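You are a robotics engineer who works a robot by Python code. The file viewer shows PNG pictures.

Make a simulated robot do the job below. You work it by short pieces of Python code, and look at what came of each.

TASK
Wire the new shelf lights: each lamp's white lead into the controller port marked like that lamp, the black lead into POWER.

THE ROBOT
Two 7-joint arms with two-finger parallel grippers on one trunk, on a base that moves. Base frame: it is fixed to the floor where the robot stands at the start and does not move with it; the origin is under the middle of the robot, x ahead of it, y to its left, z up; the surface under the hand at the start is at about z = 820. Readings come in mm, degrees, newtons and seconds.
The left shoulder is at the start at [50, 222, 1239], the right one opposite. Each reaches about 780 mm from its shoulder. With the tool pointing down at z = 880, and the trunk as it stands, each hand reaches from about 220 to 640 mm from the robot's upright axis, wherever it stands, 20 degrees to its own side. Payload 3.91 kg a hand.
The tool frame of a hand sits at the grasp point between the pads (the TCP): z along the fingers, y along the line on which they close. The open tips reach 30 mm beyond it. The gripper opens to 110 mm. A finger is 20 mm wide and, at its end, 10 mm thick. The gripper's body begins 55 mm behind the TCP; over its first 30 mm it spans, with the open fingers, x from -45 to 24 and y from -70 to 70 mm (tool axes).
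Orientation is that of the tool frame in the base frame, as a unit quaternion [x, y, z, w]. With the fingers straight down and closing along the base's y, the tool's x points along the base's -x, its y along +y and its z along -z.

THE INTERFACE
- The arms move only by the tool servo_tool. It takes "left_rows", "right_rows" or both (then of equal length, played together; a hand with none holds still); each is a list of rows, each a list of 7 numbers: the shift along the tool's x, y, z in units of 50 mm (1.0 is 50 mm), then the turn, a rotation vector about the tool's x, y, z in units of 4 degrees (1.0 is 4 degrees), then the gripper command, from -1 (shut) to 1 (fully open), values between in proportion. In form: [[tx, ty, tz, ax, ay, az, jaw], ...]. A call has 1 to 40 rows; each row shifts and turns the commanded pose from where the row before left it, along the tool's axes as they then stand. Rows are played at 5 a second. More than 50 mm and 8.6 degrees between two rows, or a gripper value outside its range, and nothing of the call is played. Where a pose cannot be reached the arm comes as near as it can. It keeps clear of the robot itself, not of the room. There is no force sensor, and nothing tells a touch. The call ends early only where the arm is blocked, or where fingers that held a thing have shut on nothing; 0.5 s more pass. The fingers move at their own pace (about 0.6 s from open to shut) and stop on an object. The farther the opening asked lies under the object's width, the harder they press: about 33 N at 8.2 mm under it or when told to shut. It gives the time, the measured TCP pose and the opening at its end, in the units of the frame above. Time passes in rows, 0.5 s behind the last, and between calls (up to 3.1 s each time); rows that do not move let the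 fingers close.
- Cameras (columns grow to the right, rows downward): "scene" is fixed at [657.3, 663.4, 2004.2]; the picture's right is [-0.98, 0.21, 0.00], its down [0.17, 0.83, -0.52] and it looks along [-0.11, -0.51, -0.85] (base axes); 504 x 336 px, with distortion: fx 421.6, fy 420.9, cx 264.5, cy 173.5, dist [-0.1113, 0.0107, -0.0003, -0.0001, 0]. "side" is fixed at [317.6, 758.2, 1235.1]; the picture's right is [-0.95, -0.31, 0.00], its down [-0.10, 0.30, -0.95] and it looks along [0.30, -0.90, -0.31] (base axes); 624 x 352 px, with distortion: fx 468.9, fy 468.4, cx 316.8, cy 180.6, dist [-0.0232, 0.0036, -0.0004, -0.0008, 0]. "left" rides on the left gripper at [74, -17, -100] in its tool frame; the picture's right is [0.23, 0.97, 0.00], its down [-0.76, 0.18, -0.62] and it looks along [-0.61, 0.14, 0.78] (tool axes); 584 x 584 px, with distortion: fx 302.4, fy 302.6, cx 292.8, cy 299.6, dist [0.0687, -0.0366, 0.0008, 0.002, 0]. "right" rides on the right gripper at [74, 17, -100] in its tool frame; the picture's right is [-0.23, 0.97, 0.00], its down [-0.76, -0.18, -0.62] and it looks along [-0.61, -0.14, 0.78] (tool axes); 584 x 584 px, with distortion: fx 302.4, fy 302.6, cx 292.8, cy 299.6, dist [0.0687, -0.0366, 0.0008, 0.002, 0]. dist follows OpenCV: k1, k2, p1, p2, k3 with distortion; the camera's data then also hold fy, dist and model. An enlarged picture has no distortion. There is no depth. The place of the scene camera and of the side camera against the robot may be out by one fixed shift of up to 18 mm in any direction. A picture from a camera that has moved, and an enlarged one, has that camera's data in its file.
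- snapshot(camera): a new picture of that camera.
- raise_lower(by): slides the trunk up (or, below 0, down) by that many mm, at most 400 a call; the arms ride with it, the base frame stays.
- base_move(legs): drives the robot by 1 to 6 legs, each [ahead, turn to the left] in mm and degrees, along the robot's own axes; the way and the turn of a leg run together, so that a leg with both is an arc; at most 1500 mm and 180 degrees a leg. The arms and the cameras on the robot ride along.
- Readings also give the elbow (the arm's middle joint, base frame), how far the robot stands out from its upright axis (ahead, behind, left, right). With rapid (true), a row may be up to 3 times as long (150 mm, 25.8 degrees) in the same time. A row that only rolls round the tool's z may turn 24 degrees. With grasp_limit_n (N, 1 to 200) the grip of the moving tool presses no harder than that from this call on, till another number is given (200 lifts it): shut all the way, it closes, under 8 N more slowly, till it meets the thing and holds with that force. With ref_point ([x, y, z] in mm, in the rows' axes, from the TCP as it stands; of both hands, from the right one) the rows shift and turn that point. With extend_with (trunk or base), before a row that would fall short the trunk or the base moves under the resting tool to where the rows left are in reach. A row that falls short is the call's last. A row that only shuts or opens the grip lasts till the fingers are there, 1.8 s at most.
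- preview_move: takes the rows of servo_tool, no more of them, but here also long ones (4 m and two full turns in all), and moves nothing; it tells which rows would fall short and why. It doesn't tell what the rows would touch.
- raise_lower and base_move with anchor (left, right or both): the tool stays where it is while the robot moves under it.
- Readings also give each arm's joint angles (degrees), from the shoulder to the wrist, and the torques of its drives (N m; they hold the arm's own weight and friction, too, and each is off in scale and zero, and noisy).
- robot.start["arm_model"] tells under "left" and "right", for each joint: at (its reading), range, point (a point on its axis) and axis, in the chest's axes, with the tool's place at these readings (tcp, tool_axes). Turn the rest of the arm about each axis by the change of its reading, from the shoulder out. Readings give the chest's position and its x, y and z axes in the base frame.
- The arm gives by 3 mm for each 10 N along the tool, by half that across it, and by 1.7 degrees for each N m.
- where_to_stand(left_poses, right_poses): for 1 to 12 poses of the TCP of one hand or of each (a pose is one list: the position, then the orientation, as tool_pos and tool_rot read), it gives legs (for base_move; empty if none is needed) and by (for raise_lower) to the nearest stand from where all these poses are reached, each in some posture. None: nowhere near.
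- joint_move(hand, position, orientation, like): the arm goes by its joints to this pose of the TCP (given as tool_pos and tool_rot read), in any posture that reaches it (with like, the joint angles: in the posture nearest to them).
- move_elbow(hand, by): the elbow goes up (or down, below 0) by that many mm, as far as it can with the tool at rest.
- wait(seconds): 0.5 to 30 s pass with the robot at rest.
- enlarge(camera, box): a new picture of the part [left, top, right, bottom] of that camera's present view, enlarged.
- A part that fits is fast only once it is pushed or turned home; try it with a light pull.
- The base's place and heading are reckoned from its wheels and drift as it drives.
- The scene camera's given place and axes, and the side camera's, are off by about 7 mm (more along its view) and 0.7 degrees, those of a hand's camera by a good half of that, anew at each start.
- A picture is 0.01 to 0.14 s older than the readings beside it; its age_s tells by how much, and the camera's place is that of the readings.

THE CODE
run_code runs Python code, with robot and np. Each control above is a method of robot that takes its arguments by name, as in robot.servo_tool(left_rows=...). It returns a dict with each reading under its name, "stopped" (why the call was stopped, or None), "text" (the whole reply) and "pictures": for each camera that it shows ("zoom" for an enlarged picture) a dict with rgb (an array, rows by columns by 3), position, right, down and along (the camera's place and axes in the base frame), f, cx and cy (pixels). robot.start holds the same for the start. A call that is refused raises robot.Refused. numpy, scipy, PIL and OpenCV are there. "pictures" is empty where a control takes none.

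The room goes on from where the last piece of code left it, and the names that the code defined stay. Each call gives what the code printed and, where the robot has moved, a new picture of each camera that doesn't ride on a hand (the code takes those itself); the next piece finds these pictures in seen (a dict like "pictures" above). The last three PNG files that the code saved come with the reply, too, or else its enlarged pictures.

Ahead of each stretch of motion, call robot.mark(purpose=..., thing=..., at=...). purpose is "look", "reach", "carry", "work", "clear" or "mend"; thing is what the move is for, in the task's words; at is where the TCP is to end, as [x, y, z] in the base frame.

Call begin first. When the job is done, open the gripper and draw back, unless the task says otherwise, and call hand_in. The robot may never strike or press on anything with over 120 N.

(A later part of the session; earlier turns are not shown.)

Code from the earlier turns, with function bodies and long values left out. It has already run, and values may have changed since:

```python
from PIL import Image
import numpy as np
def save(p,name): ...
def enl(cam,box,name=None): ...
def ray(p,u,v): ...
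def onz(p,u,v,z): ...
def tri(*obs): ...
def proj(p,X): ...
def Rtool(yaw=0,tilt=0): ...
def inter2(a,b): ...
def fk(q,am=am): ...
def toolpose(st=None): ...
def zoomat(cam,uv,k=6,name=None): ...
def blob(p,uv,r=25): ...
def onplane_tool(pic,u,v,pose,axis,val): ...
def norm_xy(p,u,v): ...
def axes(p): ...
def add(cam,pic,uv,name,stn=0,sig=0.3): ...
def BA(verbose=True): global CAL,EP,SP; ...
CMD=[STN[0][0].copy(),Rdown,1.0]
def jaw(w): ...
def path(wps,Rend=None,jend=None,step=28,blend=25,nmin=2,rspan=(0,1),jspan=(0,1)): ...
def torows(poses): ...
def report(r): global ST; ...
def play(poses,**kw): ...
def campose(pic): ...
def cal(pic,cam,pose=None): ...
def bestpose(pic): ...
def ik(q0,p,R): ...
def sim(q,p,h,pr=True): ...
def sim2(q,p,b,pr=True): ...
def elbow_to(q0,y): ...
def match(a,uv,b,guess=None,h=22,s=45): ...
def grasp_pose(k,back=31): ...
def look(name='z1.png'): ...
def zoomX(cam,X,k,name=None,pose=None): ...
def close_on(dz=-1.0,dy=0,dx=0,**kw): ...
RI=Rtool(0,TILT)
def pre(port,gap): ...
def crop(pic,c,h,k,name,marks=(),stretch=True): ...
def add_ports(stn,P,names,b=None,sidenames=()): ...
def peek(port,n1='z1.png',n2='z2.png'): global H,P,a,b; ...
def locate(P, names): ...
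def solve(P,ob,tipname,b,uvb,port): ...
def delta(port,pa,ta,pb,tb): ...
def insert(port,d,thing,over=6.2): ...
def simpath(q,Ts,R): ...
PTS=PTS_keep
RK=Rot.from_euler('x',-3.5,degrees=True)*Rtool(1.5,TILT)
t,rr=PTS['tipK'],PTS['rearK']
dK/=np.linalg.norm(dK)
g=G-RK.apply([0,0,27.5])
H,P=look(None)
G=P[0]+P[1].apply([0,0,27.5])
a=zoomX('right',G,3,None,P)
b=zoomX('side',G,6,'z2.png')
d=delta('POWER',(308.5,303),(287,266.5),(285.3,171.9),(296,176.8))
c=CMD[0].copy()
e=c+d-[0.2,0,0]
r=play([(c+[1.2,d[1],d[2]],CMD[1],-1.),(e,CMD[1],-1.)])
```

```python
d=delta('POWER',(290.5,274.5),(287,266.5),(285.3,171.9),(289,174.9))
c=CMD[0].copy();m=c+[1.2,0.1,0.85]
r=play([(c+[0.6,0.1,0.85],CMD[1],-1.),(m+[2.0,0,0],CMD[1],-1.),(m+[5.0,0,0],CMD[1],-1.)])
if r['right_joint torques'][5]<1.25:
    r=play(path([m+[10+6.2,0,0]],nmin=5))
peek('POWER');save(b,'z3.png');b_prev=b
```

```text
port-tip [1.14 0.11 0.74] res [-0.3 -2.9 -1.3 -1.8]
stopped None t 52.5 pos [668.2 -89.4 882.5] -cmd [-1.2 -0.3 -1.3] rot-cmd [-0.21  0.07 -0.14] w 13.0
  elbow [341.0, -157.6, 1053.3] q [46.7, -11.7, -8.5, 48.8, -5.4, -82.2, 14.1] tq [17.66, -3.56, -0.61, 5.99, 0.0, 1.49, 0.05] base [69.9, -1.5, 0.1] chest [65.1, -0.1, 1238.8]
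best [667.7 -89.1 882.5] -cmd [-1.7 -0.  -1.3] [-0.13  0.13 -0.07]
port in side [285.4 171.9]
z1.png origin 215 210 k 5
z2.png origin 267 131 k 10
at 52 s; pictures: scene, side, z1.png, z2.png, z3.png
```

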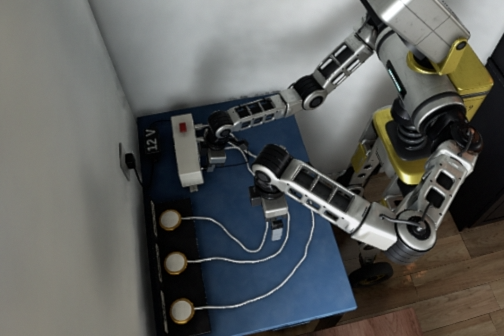

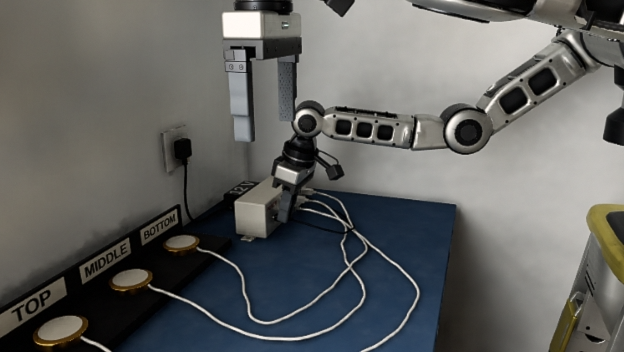

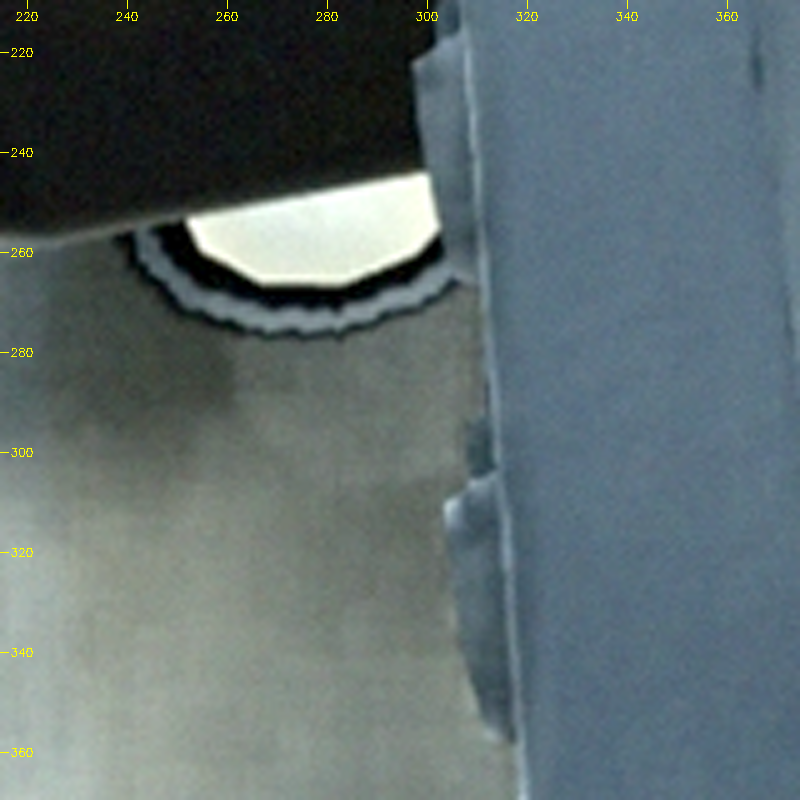

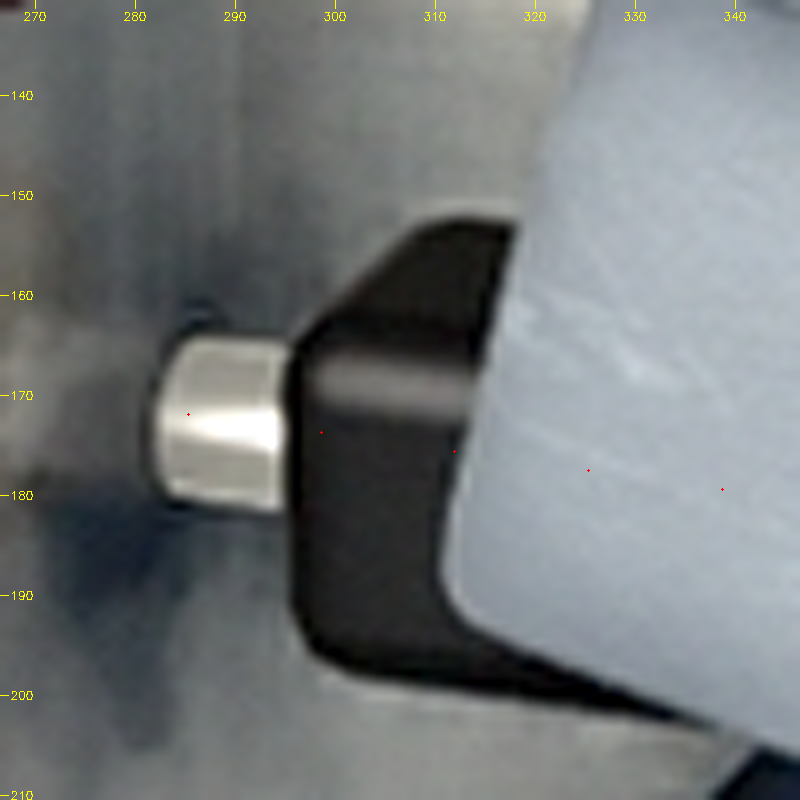

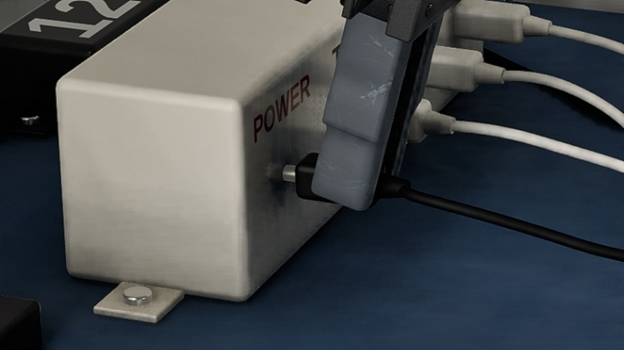

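```python
r=play(path([CMD[0]+[12,0,0]],nmin=5))
peek('POWER');save(b,'z3.png');save(a,'z1.png');b_prev=b
```

```text
stopped None t 53.8 pos [673.8 -88.6 883.8] -cmd [-7.6  0.5 -0. ] rot-cmd [-0.1   1.11 -0.13] w 13.0
  elbow [348.1, -158.4, 1069.9] q [49.9, -11.8, -7.9, 43.0, -4.8, -80.5, 14.1] tq [21.73, -1.54, -0.08, 7.33, -0.43, 4.16, -0.02] base [69.8, -1.5, 0.1] chest [63.2, -0.2, 1239.0]
best [673.1 -88.4 883.4] -cmd [-8.3  0.7 -0.4] [-0.06  1.11 -0.09]
port in side [285.4 171.9]
z1.png origin 215 210 k 5
z2.png origin 267 131 k 10
at 54 s; pictures: scene, side, z2.png, z3.png, z1.png
```

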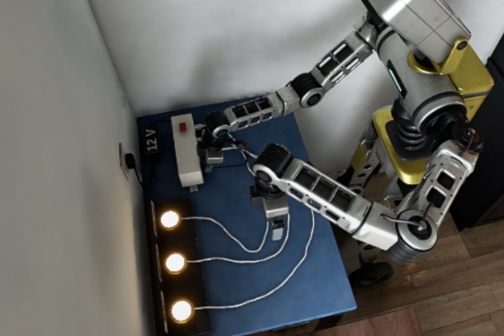

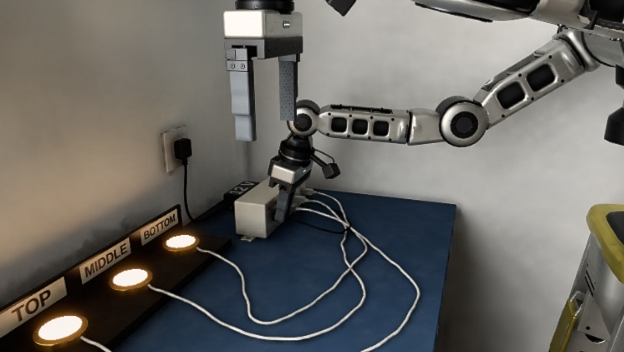

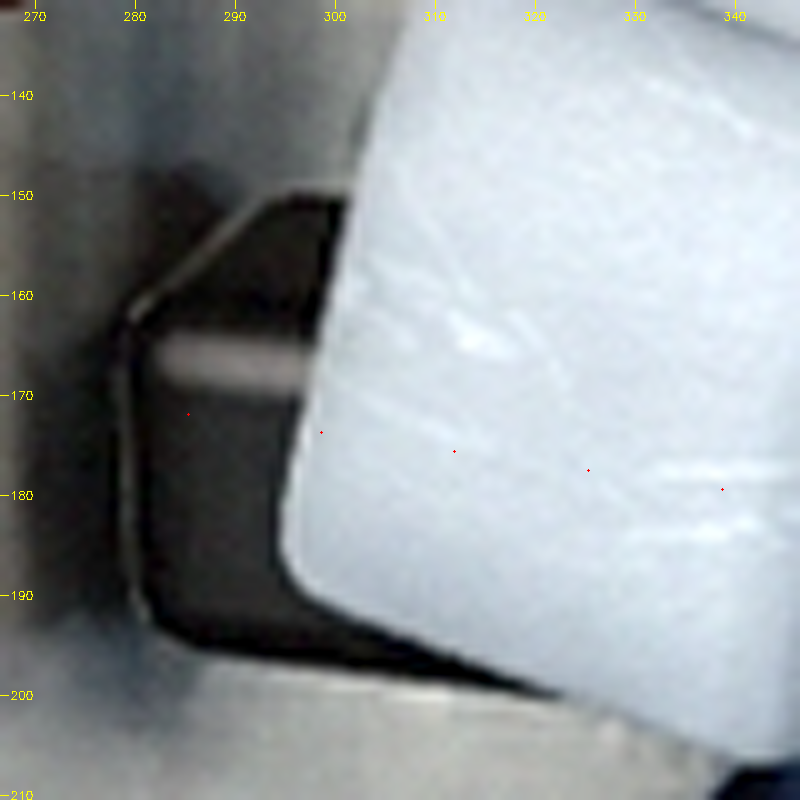

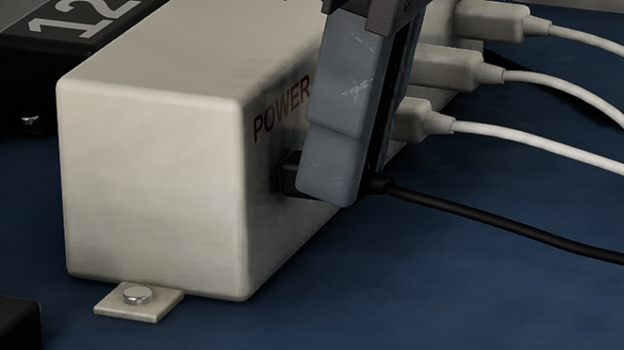

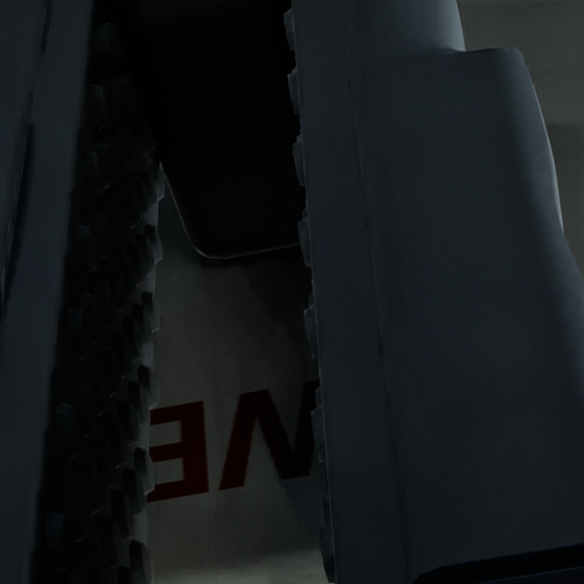

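```python
robot.mark(purpose='work',thing="black lead: light pull",at=[float(v) for v in CMD[0]-[10.2,0,0]])
r=play(path([CMD[0]+[-10.2,0,0]],nmin=4))
peek('POWER');c,m=match(b_prev,(286,172),b,h=10,s=8);print(c,m)
if abs(c[0]-286)<0.7 and r['right_joint torques'][5]<-0.2:
    end=np.array([590,-105,990.])
    robot.mark(purpose='clear',thing="black lead",at=[float(v) for v in end])
    r=play([(CMD[0]+[1.6,0,0],CMD[1],jaw(34))])
    r=play(path([CMD[0]+[-12,0,42],end],jend=jaw(80),step=36,blend=24,jspan=(.35,1)))
    zz=zoomX('side',PTS['TOP']-[25,0,0],5,'z1.png');zz=zoomat('side',(300,265),2,'z2.png');zz=zoomat('scene',(215,160),3,'z3.png')
```

```text
stopped None t 54.8 pos [673.3 -88.5 883.2] -cmd [ 2.1  0.6 -0.6] rot-cmd [-0.   -0.29  0.  ] w 13.0
  elbow [343.3, -158.7, 1054.3] q [47.4, -11.7, -8.4, 47.5, -5.4, -81.0, 14.1] tq [15.13, -3.98, -0.95, 5.15, 0.5, -0.56, -0.02] base [70.2, -1.5, 0.1] chest [65.7, -0.9, 1238.0]
best [672.7 -88.4 883. ] -cmd [ 1.5  0.7 -0.8] [-0.   -0.29 -0.  ]
port in side [285.4 171.9]
z1.png origin 215 210 k 5
z2.png origin 267 131 k 10
[286.64410722 172.36293069] 0.9427328109741211
stopped None t 55.5 pos [673.  -89.2 882.4] -cmd [ 0.2 -0.1 -1.4] rot-cmd [0.1  0.07 0.13] w 34.0
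  elbow [341.2, -162.2, 1058.5] q [47.8, -11.7, -8.2, 46.8, -5.2, -81.2, 14.1] tq [16.5, -2.21, -0.26, 4.9, 0.01, 0.12, 0.02] base [69.9, -1.5, 0.1] chest [63.9, -0.5, 1240.1]
stopped None t 57.3 pos [ 588.7 -105.   989.3] -cmd [-1.3  0.  -0.7] rot-cmd [-0.11 -0.06 -0.01] w 79.7
  elbow [305.4, -160.2, 1015.9] q [36.3, -11.1, -10.7, 89.3, -6.9, -112.3, 11.4] tq [14.04, -3.46, -0.59, 4.11, -0.03, 0.14, 0.09] base [69.9, -1.5, 0.1] chest [64.1, -0.5, 1240.1]
at 57 s; pictures: scene, side, z1.png, z2.png, z3.png
```

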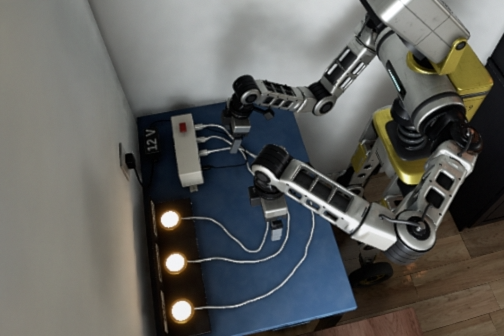

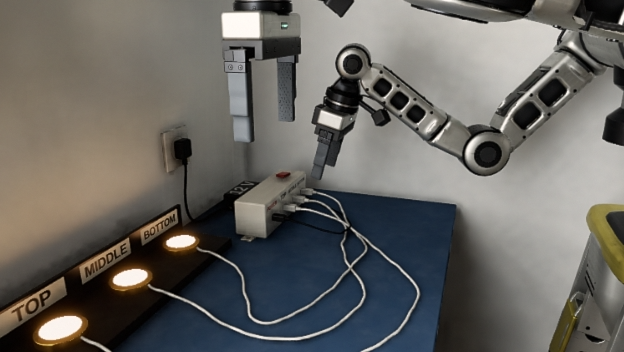

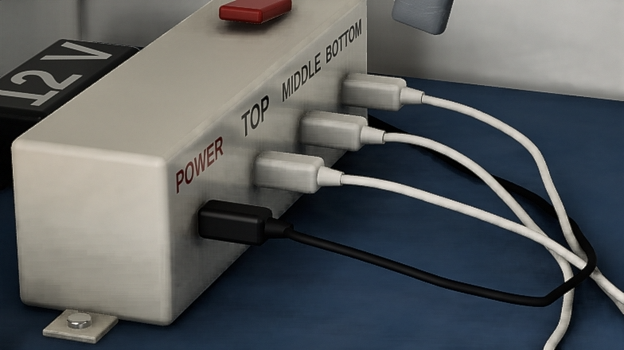

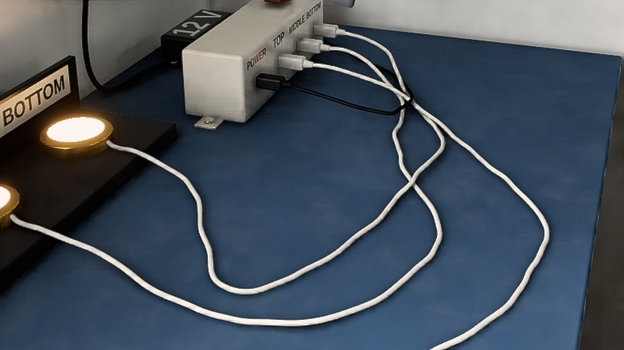

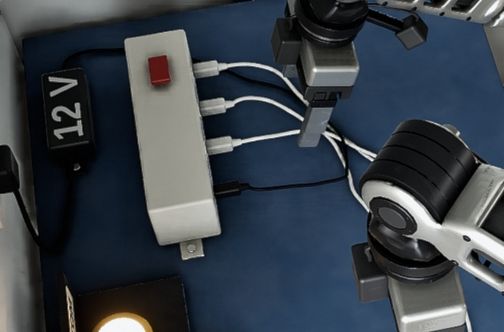

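```python
ims=[]
for n in ('POWER','TOP','MIDDLE','BOTTOM'):
    bb=zoomX('side',PTS[n]-[10,0,0],6);u=proj(cal(bb,'side'),PTS[n]);print(n,u.round(1))
    crop(bb,u+[22,0],40,6,'t.png',marks=[u]);ims.append(np.asarray(Image.open('t.png')))
Image.fromarray(np.vstack([np.hstack(ims[:2]),np.hstack(ims[2:])])).save('z1.png')
import os;os.remove('t.png')
H,P=look('z2.png');zoomX('right',(PTS['TOP']+PTS['MIDDLE'])/2-[30,0,0],2,'z3.png',P)
```

```text
POWER [285.4 171.9]
t.png origin 267 131 k 6
TOP [285.5 171.6]
t.png origin 267 131 k 6
MIDDLE [286.7 173.3]
t.png origin 268 133 k 6
BOTTOM [288.3 172.4]
t.png origin 270 132 k 6
best [ 588.3 -105.1  989. ] -cmd [-1.7 -0.1 -1. ] [-0.08 -0.01 -0.03]
at 57 s; pictures: z1.png, z2.png, z3.png
```

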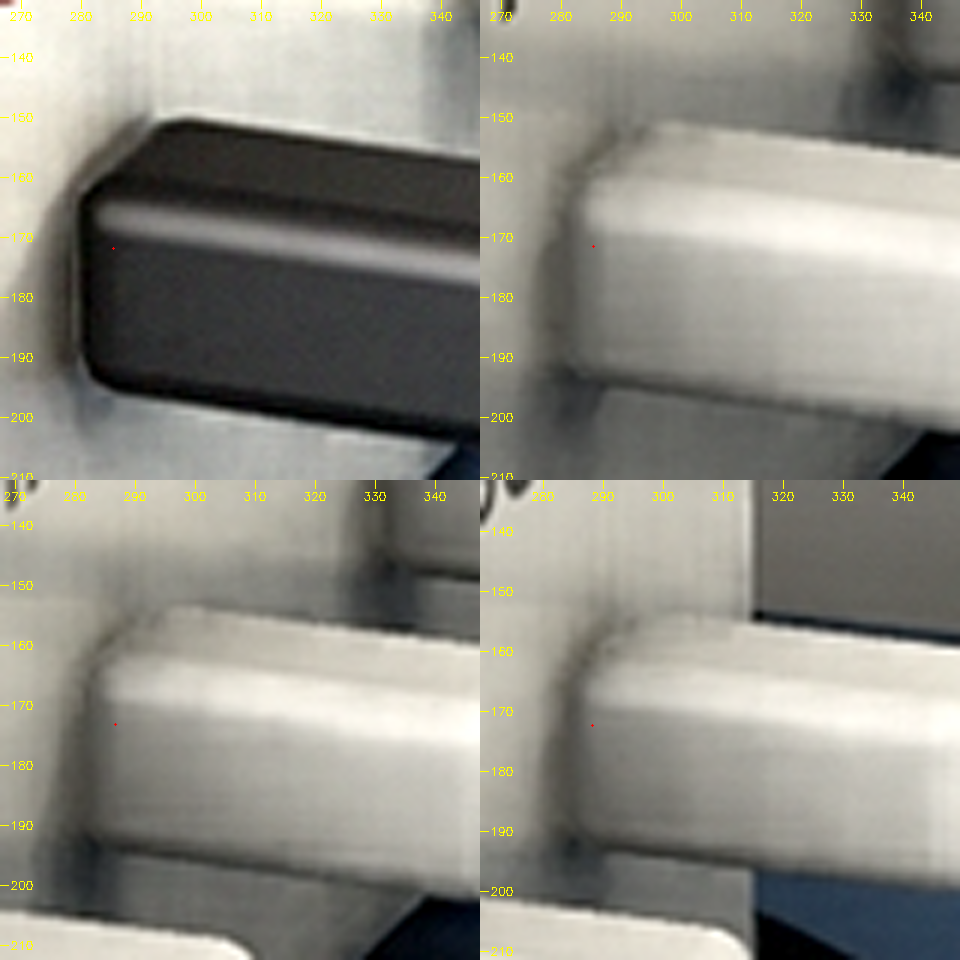

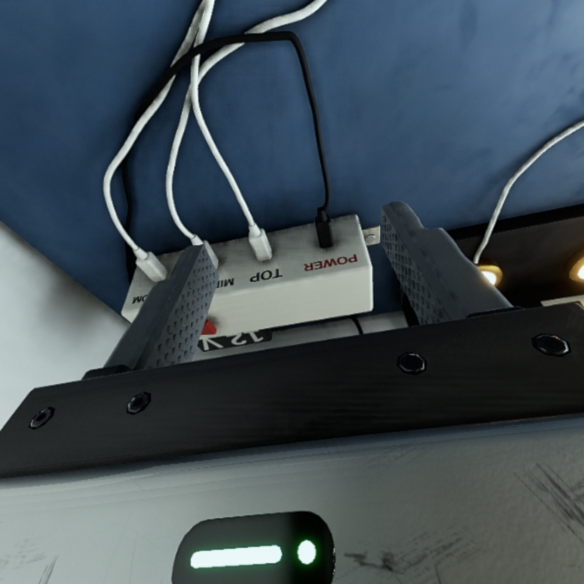

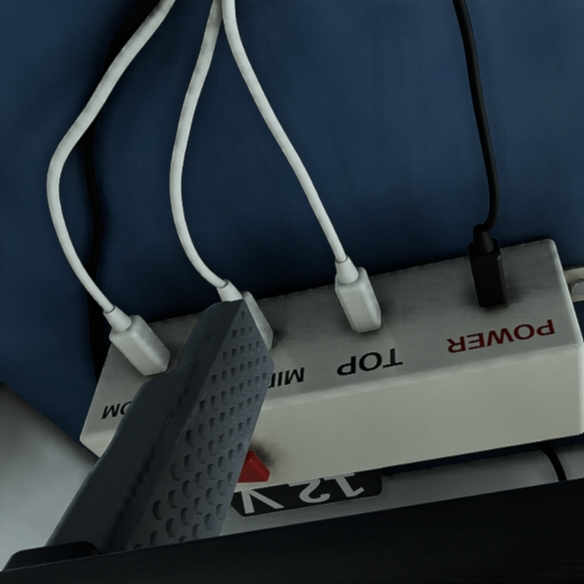

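Request:
hand_in()

```text
Handed in.
```

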